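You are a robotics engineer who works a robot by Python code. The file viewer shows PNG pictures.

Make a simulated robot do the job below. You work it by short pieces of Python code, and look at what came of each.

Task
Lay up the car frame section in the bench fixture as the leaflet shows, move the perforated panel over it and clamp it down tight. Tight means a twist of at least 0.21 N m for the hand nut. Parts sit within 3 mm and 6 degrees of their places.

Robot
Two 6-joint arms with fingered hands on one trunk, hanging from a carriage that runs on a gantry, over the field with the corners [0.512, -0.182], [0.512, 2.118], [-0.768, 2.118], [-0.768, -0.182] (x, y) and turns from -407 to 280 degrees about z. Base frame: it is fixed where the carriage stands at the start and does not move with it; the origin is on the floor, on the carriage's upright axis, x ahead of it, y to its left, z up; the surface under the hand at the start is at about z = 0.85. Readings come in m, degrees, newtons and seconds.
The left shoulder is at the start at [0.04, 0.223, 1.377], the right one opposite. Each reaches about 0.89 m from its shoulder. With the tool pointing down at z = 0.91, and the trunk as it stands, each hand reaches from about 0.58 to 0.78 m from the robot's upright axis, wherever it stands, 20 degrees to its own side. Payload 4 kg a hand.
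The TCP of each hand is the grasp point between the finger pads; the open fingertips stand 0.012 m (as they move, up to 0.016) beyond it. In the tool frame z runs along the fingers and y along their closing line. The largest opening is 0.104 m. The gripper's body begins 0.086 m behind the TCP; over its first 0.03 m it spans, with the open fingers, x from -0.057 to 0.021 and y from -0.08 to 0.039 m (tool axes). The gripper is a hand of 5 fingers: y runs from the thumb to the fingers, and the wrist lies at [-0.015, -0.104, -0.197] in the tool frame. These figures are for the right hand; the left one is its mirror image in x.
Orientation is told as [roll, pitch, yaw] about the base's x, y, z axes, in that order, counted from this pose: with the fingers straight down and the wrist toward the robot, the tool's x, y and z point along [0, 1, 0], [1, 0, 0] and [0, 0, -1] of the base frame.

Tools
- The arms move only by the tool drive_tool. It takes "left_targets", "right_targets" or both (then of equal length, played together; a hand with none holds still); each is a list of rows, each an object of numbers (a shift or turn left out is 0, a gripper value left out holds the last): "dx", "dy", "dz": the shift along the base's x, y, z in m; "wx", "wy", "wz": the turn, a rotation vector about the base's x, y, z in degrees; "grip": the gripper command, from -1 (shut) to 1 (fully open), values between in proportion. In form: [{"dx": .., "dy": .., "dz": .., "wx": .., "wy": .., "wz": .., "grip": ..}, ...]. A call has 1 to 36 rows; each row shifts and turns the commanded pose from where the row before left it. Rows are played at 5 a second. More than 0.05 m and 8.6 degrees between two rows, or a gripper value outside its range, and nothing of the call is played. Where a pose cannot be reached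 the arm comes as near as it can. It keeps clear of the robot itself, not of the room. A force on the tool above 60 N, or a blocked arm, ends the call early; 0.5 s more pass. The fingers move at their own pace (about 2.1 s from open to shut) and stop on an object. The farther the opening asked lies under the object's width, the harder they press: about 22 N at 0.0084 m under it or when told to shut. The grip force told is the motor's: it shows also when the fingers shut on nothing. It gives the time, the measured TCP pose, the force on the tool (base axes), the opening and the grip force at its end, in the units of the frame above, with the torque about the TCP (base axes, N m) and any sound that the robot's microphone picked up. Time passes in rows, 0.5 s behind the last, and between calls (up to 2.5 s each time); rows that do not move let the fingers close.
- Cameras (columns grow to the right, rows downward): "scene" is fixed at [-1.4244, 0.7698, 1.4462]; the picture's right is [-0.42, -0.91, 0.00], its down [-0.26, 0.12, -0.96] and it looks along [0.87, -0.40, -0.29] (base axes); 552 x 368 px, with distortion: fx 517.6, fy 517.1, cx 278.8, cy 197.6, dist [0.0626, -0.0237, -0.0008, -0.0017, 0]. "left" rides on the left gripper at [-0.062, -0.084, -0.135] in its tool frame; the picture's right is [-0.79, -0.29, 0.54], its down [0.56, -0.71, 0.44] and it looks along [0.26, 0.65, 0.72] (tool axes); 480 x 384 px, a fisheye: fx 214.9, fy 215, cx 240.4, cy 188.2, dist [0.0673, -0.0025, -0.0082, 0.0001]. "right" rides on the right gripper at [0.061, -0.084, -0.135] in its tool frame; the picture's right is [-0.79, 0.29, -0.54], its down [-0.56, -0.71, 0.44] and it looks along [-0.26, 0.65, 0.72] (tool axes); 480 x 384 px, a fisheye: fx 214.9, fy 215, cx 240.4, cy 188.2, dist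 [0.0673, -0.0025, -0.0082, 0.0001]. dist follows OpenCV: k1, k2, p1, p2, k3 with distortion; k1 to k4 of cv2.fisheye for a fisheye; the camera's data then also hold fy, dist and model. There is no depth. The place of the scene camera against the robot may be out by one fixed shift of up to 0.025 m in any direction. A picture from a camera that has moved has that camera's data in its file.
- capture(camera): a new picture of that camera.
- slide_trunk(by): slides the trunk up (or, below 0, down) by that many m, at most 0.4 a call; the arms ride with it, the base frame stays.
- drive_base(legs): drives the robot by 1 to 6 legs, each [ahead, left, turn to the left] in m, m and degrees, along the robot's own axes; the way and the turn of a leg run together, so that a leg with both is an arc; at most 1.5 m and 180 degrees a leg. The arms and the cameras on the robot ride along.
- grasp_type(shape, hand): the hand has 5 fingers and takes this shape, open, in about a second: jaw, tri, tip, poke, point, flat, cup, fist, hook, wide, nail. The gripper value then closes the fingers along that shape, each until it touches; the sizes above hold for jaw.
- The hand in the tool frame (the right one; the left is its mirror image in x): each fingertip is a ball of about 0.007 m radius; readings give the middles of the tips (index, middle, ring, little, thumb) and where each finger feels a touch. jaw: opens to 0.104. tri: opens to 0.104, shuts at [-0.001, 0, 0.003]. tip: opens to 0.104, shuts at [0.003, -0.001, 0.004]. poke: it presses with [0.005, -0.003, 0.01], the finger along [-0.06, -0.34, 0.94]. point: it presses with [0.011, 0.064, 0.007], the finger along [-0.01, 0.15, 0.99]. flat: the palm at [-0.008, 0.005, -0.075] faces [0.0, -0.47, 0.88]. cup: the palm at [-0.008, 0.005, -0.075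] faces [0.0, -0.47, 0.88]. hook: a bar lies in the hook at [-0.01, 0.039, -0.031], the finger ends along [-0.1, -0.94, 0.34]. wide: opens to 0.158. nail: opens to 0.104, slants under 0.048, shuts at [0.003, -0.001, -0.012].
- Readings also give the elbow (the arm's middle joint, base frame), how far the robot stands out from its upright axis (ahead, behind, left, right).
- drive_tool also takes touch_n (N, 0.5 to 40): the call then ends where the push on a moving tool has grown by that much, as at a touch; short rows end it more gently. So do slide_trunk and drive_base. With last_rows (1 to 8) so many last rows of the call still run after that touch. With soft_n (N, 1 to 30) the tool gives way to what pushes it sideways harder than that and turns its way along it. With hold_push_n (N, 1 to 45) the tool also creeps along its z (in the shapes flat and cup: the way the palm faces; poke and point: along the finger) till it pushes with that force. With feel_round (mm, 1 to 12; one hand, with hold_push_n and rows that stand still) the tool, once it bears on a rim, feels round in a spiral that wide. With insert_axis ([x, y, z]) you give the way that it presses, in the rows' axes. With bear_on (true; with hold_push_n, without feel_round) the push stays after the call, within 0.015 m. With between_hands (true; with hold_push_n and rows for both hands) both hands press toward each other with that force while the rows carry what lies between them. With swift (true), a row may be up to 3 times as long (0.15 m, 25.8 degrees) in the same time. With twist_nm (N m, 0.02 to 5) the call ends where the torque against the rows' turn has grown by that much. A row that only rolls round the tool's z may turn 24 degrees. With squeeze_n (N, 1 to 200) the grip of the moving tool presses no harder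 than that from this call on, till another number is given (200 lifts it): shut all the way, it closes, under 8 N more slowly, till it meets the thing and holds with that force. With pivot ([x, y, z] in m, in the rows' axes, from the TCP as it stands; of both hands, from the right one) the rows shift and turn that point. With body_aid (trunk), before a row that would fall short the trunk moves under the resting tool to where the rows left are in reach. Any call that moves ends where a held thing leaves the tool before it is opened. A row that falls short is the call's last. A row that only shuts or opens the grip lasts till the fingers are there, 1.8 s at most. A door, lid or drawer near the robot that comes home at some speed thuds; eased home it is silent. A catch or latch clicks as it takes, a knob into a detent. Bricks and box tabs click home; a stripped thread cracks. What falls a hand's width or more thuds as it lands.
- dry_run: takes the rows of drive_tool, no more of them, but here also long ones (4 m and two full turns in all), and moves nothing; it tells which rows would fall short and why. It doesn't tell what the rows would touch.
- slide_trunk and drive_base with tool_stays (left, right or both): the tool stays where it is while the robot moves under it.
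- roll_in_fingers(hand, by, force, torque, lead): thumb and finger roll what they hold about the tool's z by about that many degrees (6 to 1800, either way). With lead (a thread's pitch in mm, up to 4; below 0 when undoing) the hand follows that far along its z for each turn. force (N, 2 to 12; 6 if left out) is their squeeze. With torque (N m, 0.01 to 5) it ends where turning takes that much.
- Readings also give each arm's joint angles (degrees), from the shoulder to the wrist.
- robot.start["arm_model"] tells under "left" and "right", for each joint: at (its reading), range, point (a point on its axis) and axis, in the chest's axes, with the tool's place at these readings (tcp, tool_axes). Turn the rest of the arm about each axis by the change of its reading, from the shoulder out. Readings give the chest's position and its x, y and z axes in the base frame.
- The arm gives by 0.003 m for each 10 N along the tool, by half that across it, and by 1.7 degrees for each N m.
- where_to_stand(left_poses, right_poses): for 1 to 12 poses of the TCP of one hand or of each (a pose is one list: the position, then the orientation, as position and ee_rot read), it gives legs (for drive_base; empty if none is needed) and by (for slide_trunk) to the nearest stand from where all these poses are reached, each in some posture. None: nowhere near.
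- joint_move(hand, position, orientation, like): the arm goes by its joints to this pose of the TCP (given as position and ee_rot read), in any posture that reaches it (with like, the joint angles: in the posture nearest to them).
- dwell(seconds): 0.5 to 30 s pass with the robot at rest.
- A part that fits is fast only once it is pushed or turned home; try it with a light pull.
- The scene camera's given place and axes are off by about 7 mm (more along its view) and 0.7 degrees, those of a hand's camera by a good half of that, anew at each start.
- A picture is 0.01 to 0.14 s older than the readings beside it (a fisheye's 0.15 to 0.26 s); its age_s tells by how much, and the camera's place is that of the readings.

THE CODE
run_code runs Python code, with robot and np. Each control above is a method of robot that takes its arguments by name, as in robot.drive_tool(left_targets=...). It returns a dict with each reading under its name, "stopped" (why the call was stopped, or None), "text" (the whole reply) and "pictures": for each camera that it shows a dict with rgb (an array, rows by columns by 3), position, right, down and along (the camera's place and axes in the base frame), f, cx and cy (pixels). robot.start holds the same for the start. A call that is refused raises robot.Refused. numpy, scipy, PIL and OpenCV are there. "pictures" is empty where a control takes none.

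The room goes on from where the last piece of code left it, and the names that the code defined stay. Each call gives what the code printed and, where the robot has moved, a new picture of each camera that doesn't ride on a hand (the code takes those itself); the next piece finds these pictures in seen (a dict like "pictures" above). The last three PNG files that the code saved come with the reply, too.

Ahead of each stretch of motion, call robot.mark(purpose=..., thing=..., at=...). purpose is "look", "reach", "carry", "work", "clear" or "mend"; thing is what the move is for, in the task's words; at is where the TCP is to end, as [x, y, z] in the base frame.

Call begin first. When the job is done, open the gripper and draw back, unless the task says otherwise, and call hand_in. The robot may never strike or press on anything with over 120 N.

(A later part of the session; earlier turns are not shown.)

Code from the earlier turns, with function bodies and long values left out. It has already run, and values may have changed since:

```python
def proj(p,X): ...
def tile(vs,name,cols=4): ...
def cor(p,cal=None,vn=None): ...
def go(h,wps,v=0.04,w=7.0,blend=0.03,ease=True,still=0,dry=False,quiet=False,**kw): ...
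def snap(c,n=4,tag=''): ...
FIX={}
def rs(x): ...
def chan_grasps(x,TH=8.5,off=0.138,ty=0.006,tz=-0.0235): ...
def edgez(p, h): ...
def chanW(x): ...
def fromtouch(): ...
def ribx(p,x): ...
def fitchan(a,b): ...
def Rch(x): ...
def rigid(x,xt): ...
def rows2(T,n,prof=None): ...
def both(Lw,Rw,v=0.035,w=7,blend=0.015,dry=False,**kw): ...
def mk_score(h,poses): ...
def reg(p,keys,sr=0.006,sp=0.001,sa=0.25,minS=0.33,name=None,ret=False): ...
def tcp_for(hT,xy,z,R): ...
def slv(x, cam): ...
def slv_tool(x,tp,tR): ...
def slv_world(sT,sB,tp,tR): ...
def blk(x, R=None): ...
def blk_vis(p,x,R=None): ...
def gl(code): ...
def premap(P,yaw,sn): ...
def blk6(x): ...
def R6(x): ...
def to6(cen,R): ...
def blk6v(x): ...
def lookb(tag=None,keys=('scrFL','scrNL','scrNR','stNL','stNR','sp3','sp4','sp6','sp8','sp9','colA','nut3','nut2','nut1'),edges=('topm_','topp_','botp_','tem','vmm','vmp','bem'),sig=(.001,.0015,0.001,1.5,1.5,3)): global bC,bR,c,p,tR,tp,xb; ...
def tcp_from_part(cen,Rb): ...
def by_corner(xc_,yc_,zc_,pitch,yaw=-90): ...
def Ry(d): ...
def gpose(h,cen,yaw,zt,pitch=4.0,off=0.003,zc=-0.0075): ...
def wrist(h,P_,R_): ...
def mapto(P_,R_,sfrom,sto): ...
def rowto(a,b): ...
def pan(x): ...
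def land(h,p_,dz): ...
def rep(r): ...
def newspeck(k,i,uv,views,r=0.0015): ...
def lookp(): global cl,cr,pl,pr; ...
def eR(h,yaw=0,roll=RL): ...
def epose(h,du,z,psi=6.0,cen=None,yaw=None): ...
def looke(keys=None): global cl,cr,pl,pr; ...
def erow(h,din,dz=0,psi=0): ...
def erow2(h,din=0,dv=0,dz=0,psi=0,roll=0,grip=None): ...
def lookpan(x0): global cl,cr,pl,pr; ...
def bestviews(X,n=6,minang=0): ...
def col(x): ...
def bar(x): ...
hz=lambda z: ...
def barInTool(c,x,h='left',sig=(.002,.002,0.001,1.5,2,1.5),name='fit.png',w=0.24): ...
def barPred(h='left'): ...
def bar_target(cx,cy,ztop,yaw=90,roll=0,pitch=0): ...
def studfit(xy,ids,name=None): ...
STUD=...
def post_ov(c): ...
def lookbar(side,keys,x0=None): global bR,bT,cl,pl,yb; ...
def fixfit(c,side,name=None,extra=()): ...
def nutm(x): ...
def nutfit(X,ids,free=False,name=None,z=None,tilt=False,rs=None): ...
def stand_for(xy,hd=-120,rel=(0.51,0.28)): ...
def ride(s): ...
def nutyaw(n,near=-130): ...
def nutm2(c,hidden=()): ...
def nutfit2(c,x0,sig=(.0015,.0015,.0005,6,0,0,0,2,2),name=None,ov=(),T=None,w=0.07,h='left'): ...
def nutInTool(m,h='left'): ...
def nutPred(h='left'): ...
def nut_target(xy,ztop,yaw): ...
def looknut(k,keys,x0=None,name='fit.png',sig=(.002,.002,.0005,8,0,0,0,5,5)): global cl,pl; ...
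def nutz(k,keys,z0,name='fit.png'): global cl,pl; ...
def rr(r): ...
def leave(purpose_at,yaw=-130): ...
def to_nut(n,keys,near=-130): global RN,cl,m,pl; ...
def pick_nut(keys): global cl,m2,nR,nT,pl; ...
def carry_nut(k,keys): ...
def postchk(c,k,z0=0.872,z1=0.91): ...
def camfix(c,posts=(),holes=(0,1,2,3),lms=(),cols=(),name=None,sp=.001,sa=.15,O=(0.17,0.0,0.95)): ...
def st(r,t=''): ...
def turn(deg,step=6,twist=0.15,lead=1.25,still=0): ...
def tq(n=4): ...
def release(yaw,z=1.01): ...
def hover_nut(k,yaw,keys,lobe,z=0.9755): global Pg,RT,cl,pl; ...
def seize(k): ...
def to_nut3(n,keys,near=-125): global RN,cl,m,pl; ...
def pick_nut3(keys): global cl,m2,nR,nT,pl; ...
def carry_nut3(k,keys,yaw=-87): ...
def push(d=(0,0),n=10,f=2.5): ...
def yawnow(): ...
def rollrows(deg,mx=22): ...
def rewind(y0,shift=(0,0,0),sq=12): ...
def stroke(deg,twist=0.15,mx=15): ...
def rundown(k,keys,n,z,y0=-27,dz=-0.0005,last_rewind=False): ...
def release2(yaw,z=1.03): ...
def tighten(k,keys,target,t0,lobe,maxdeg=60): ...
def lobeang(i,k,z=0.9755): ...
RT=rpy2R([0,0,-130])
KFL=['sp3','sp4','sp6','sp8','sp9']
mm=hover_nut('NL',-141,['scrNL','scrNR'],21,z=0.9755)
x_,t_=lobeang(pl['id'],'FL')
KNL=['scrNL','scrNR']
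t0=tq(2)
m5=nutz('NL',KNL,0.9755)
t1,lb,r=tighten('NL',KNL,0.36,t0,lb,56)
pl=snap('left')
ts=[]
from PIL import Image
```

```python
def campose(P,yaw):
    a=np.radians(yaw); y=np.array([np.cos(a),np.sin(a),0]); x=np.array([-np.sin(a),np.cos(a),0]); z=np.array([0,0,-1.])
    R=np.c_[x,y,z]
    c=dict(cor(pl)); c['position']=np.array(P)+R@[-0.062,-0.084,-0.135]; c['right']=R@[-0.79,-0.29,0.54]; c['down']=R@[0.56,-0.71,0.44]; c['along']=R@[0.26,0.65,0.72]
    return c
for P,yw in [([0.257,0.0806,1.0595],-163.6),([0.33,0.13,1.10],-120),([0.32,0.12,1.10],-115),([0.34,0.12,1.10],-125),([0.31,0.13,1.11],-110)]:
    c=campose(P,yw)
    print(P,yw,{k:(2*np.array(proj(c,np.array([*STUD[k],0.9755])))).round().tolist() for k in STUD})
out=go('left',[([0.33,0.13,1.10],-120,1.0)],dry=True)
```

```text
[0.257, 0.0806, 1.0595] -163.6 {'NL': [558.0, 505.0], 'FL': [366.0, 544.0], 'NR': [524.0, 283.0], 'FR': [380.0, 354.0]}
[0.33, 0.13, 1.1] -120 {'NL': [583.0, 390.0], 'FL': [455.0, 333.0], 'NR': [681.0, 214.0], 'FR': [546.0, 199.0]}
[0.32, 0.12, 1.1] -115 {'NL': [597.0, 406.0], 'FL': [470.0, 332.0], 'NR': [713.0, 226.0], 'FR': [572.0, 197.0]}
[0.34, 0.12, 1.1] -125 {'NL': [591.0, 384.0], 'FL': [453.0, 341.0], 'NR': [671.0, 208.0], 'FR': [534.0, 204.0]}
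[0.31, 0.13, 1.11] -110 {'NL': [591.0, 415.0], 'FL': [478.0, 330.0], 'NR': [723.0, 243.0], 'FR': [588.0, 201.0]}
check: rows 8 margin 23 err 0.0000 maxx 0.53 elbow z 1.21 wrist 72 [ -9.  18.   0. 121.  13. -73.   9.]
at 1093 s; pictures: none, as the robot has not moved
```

```python
c=campose([0,0,0],0); R=np.c_[[0,1,0],[1,0,0],[0,0,-1]]
for t in ([-0.011,0.058,0.003],[-0.011,0.068,-0.03],[-0.011,0.06,-0.06],[0.01,0.059,0.004],[0,-0.06,0.002],[-0.008,0.028,0.004]):
    print(t,(2*np.array(proj(c,R@np.array(t)))).round())
for P,yw in [([0.33,0.17,1.10],-110),([0.33,0.15,1.10],-105),([0.35,0.15,1.10],-110),([0.34,0.12,1.10],-105),([0.36,0.12,1.10],-110),([0.34,0.10,1.10],-110)]:
    c=campose(P,yw)
    print(P,yw,{k:(2*np.array(proj(c,np.array([*STUD[k],0.9755])))).round().tolist() for k in STUD})
    go('left',[(P,yw,1.0)],dry=True)
```

```text
[-0.011, 0.058, 0.003] [466. 352.]
[-0.011, 0.068, -0.03] [418. 301.]
[-0.011, 0.06, -0.06] [373. 271.]
[0.01, 0.059, 0.004] [434. 376.]
[0, -0.06, 0.002] [535. 612.]
[-0.008, 0.028, 0.004] [481. 404.]
[0.33, 0.17, 1.1] -110 {'NL': [566.0, 361.0], 'FL': [464.0, 293.0], 'NR': [691.0, 204.0], 'FR': [568.0, 174.0]}
check: rows 9 margin 18 err 0.0000 maxx 0.51 elbow z 1.20 wrist 73 [-14.   8.   0. 126.  -1. -75.  14.]
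[0.33, 0.15, 1.1] -105 {'NL': [597.0, 371.0], 'FL': [491.0, 288.0], 'NR': [738.0, 213.0], 'FR': [608.0, 168.0]}
check: rows 10 margin 22 err 0.0000 maxx 0.50 elbow z 1.20 wrist 72 [-11.   8.   0. 122.  -4. -76.  18.]
[0.35, 0.15, 1.1] -110 {'NL': [602.0, 352.0], 'FL': [488.0, 285.0], 'NR': [723.0, 194.0], 'FR': [593.0, 164.0]}
check: rows 9 margin 20 err 0.0000 maxx 0.53 elbow z 1.21 wrist 71 [-14.  16.   0. 124.   4. -74.  19.]
[0.34, 0.12, 1.1] -105 {'NL': [635.0, 384.0], 'FL': [515.0, 293.0], 'NR': [778.0, 218.0], 'FR': [636.0, 168.0]}
check: rows 10 margin 25 err 0.0000 maxx 0.51 elbow z 1.21 wrist 72 [ -8.  13.   0. 119.   1. -75.  21.]
[0.36, 0.12, 1.1] -110 {'NL': [642.0, 360.0], 'FL': [513.0, 287.0], 'NR': [761.0, 196.0], 'FR': [620.0, 162.0]}
check: rows 9 margin 24 err 0.0000 maxx 0.55 elbow z 1.22 wrist 70 [-11.  21.   0. 120.   9. -72.  21.]
[0.34, 0.1, 1.1] -110 {'NL': [646.0, 398.0], 'FL': [512.0, 311.0], 'NR': [773.0, 220.0], 'FR': [624.0, 179.0]}
check: rows 9 margin 28 err 0.0000 maxx 0.52 elbow z 1.21 wrist 71 [ -6.  17.   0. 116.   7. -74.  18.]
at 1093 s; pictures: none, as the robot has not moved
```

```python
robot.mark(purpose='clear',thing='hand nut',at=[0.35,0.135,1.10])
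go('left',[([0.35,0.135,1.10],-110,1.0)],still=2)
FIX.pop('left',None)
pl=snap('left'); reg(pl,['scrNL','scrNR','scrFL'])
ts=[]
for k in ['NL','NR','FR','FL']:
    try:
        x,v=lobeang(pl['id'],k); print(k,np.round(x[:3],4),round(x[3]%60,1)); ts.append(v)
    except Exception as e: print(k,e)
tile(ts,'nuts.png',4)
Image.fromarray(np.asarray(pl['rgb']).astype(np.uint8)).resize((1440,1152),Image.LANCZOS).save('left.png')
```

```text
check: rows 9 margin 22 err 0.0000 maxx 0.53 elbow z 1.21 wrist 71 [-12.  17.   0. 122.   6. -73.  19.]
stopped: None; time_s: 1095.4; robot x, y, heading: [0.2557, 0.668, -119.9]; chest position: [0.2541, 0.6663, 1.542]; left_position: [0.3486, 0.1329, 1.1017]; left_ee_rot: [-0.1, 0.1, -110.0]; left_force: [-0.2, -0.4, 0.1]; left_wrist_torque: [0.0, 0.0, -0.04]; left_finger_gap: 0.0969; left_grip_force: 0.0; left_joint angles: [-11.4, 17.2, 0.0, 121.5, 5.9, -73.6, 19.2]
  + left_mean force [-0.01, 0.01, 0.46]
  + right_mean force [-0.02, -0.09, -0.24]
  + left joints allow a turn about the tool's z of [120.0, -100.0]
reg 252 [-0.14 -0.25 -0.64  0.03 -0.05  0.07] {'scrNL': 0.0, 'scrNR': 0.2, 'scrFL': 0.2}
NL [0.2556 0.0775 0.9753] 21.4
NR [0.0859 0.0779 0.9754] 12.2
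FR [ 0.0861 -0.0724  0.9751] 53.5
FL [ 0.2558 -0.0726  0.9752] 21.9
at 1096 s; pictures: scene, nuts.png, left.png
```

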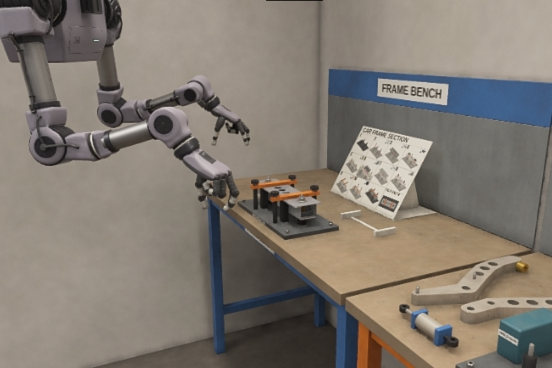

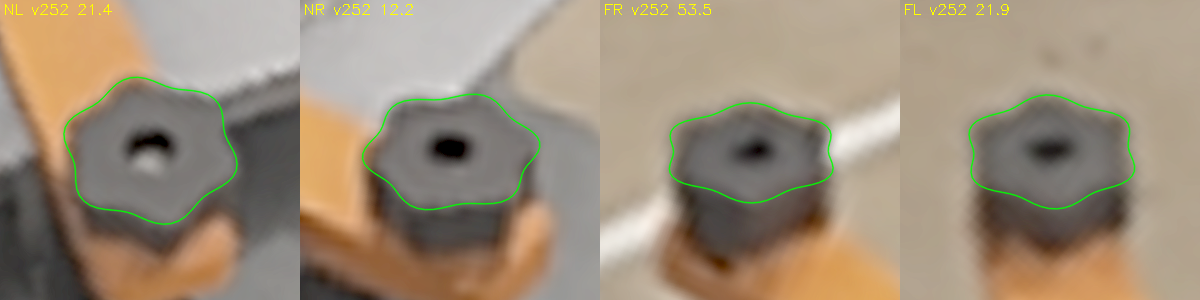

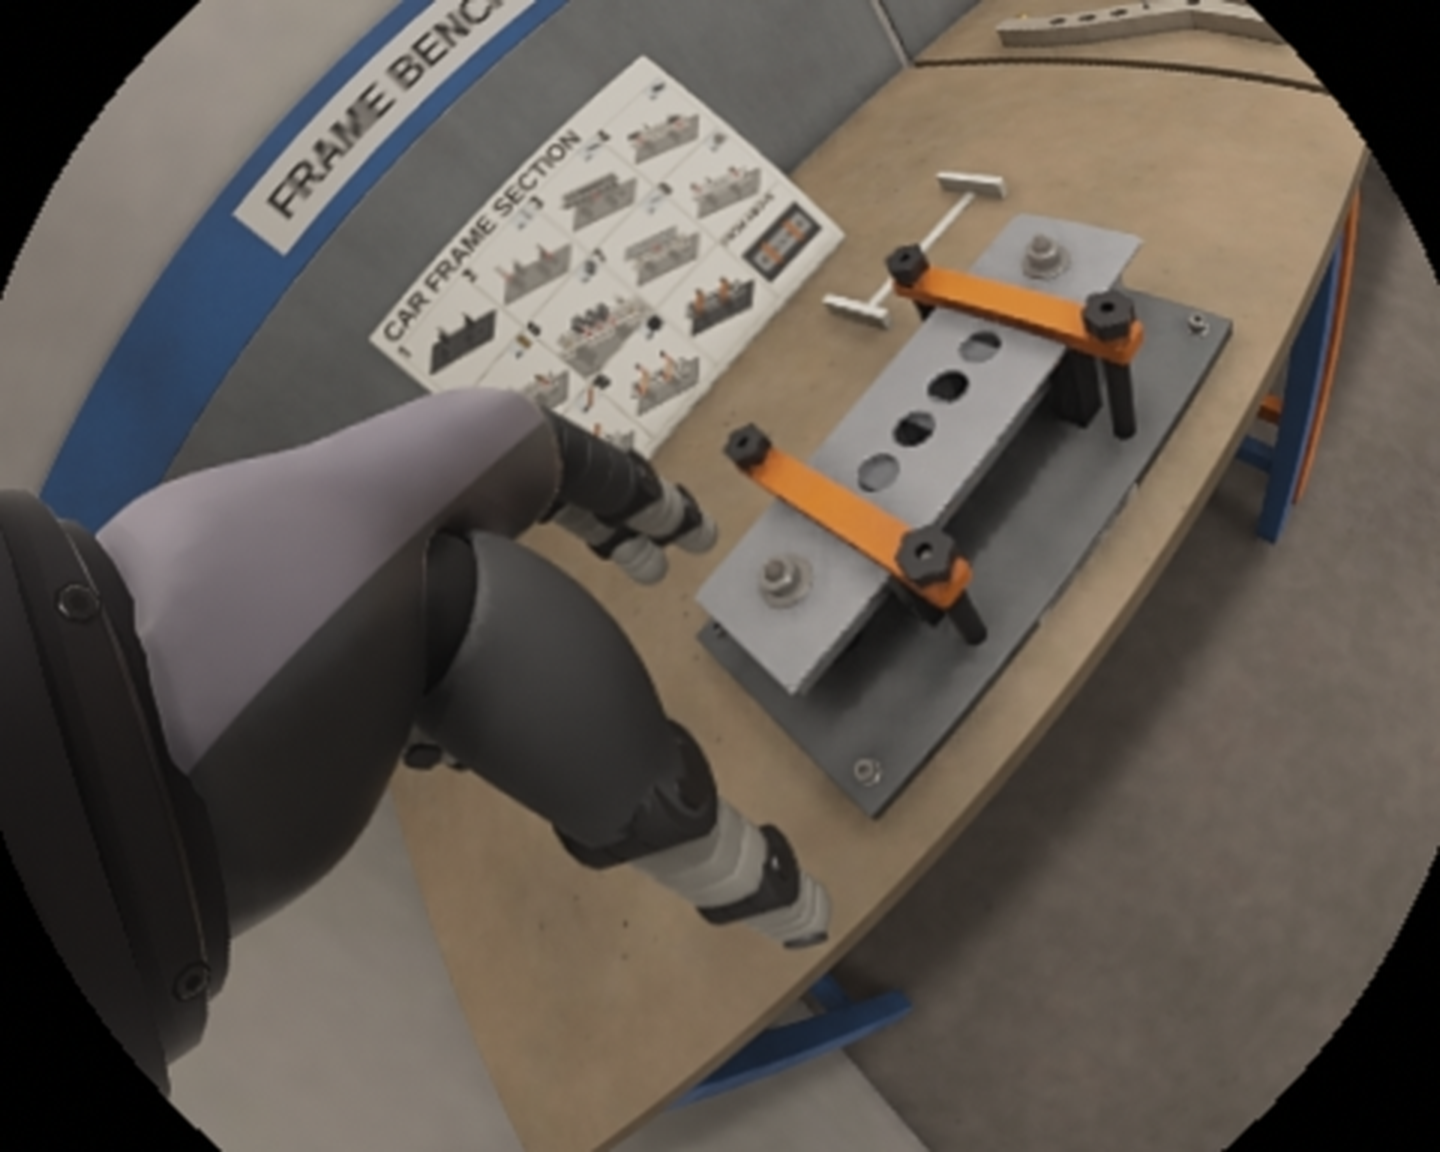

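Request:
hand_in()

```text
Handed in.
```

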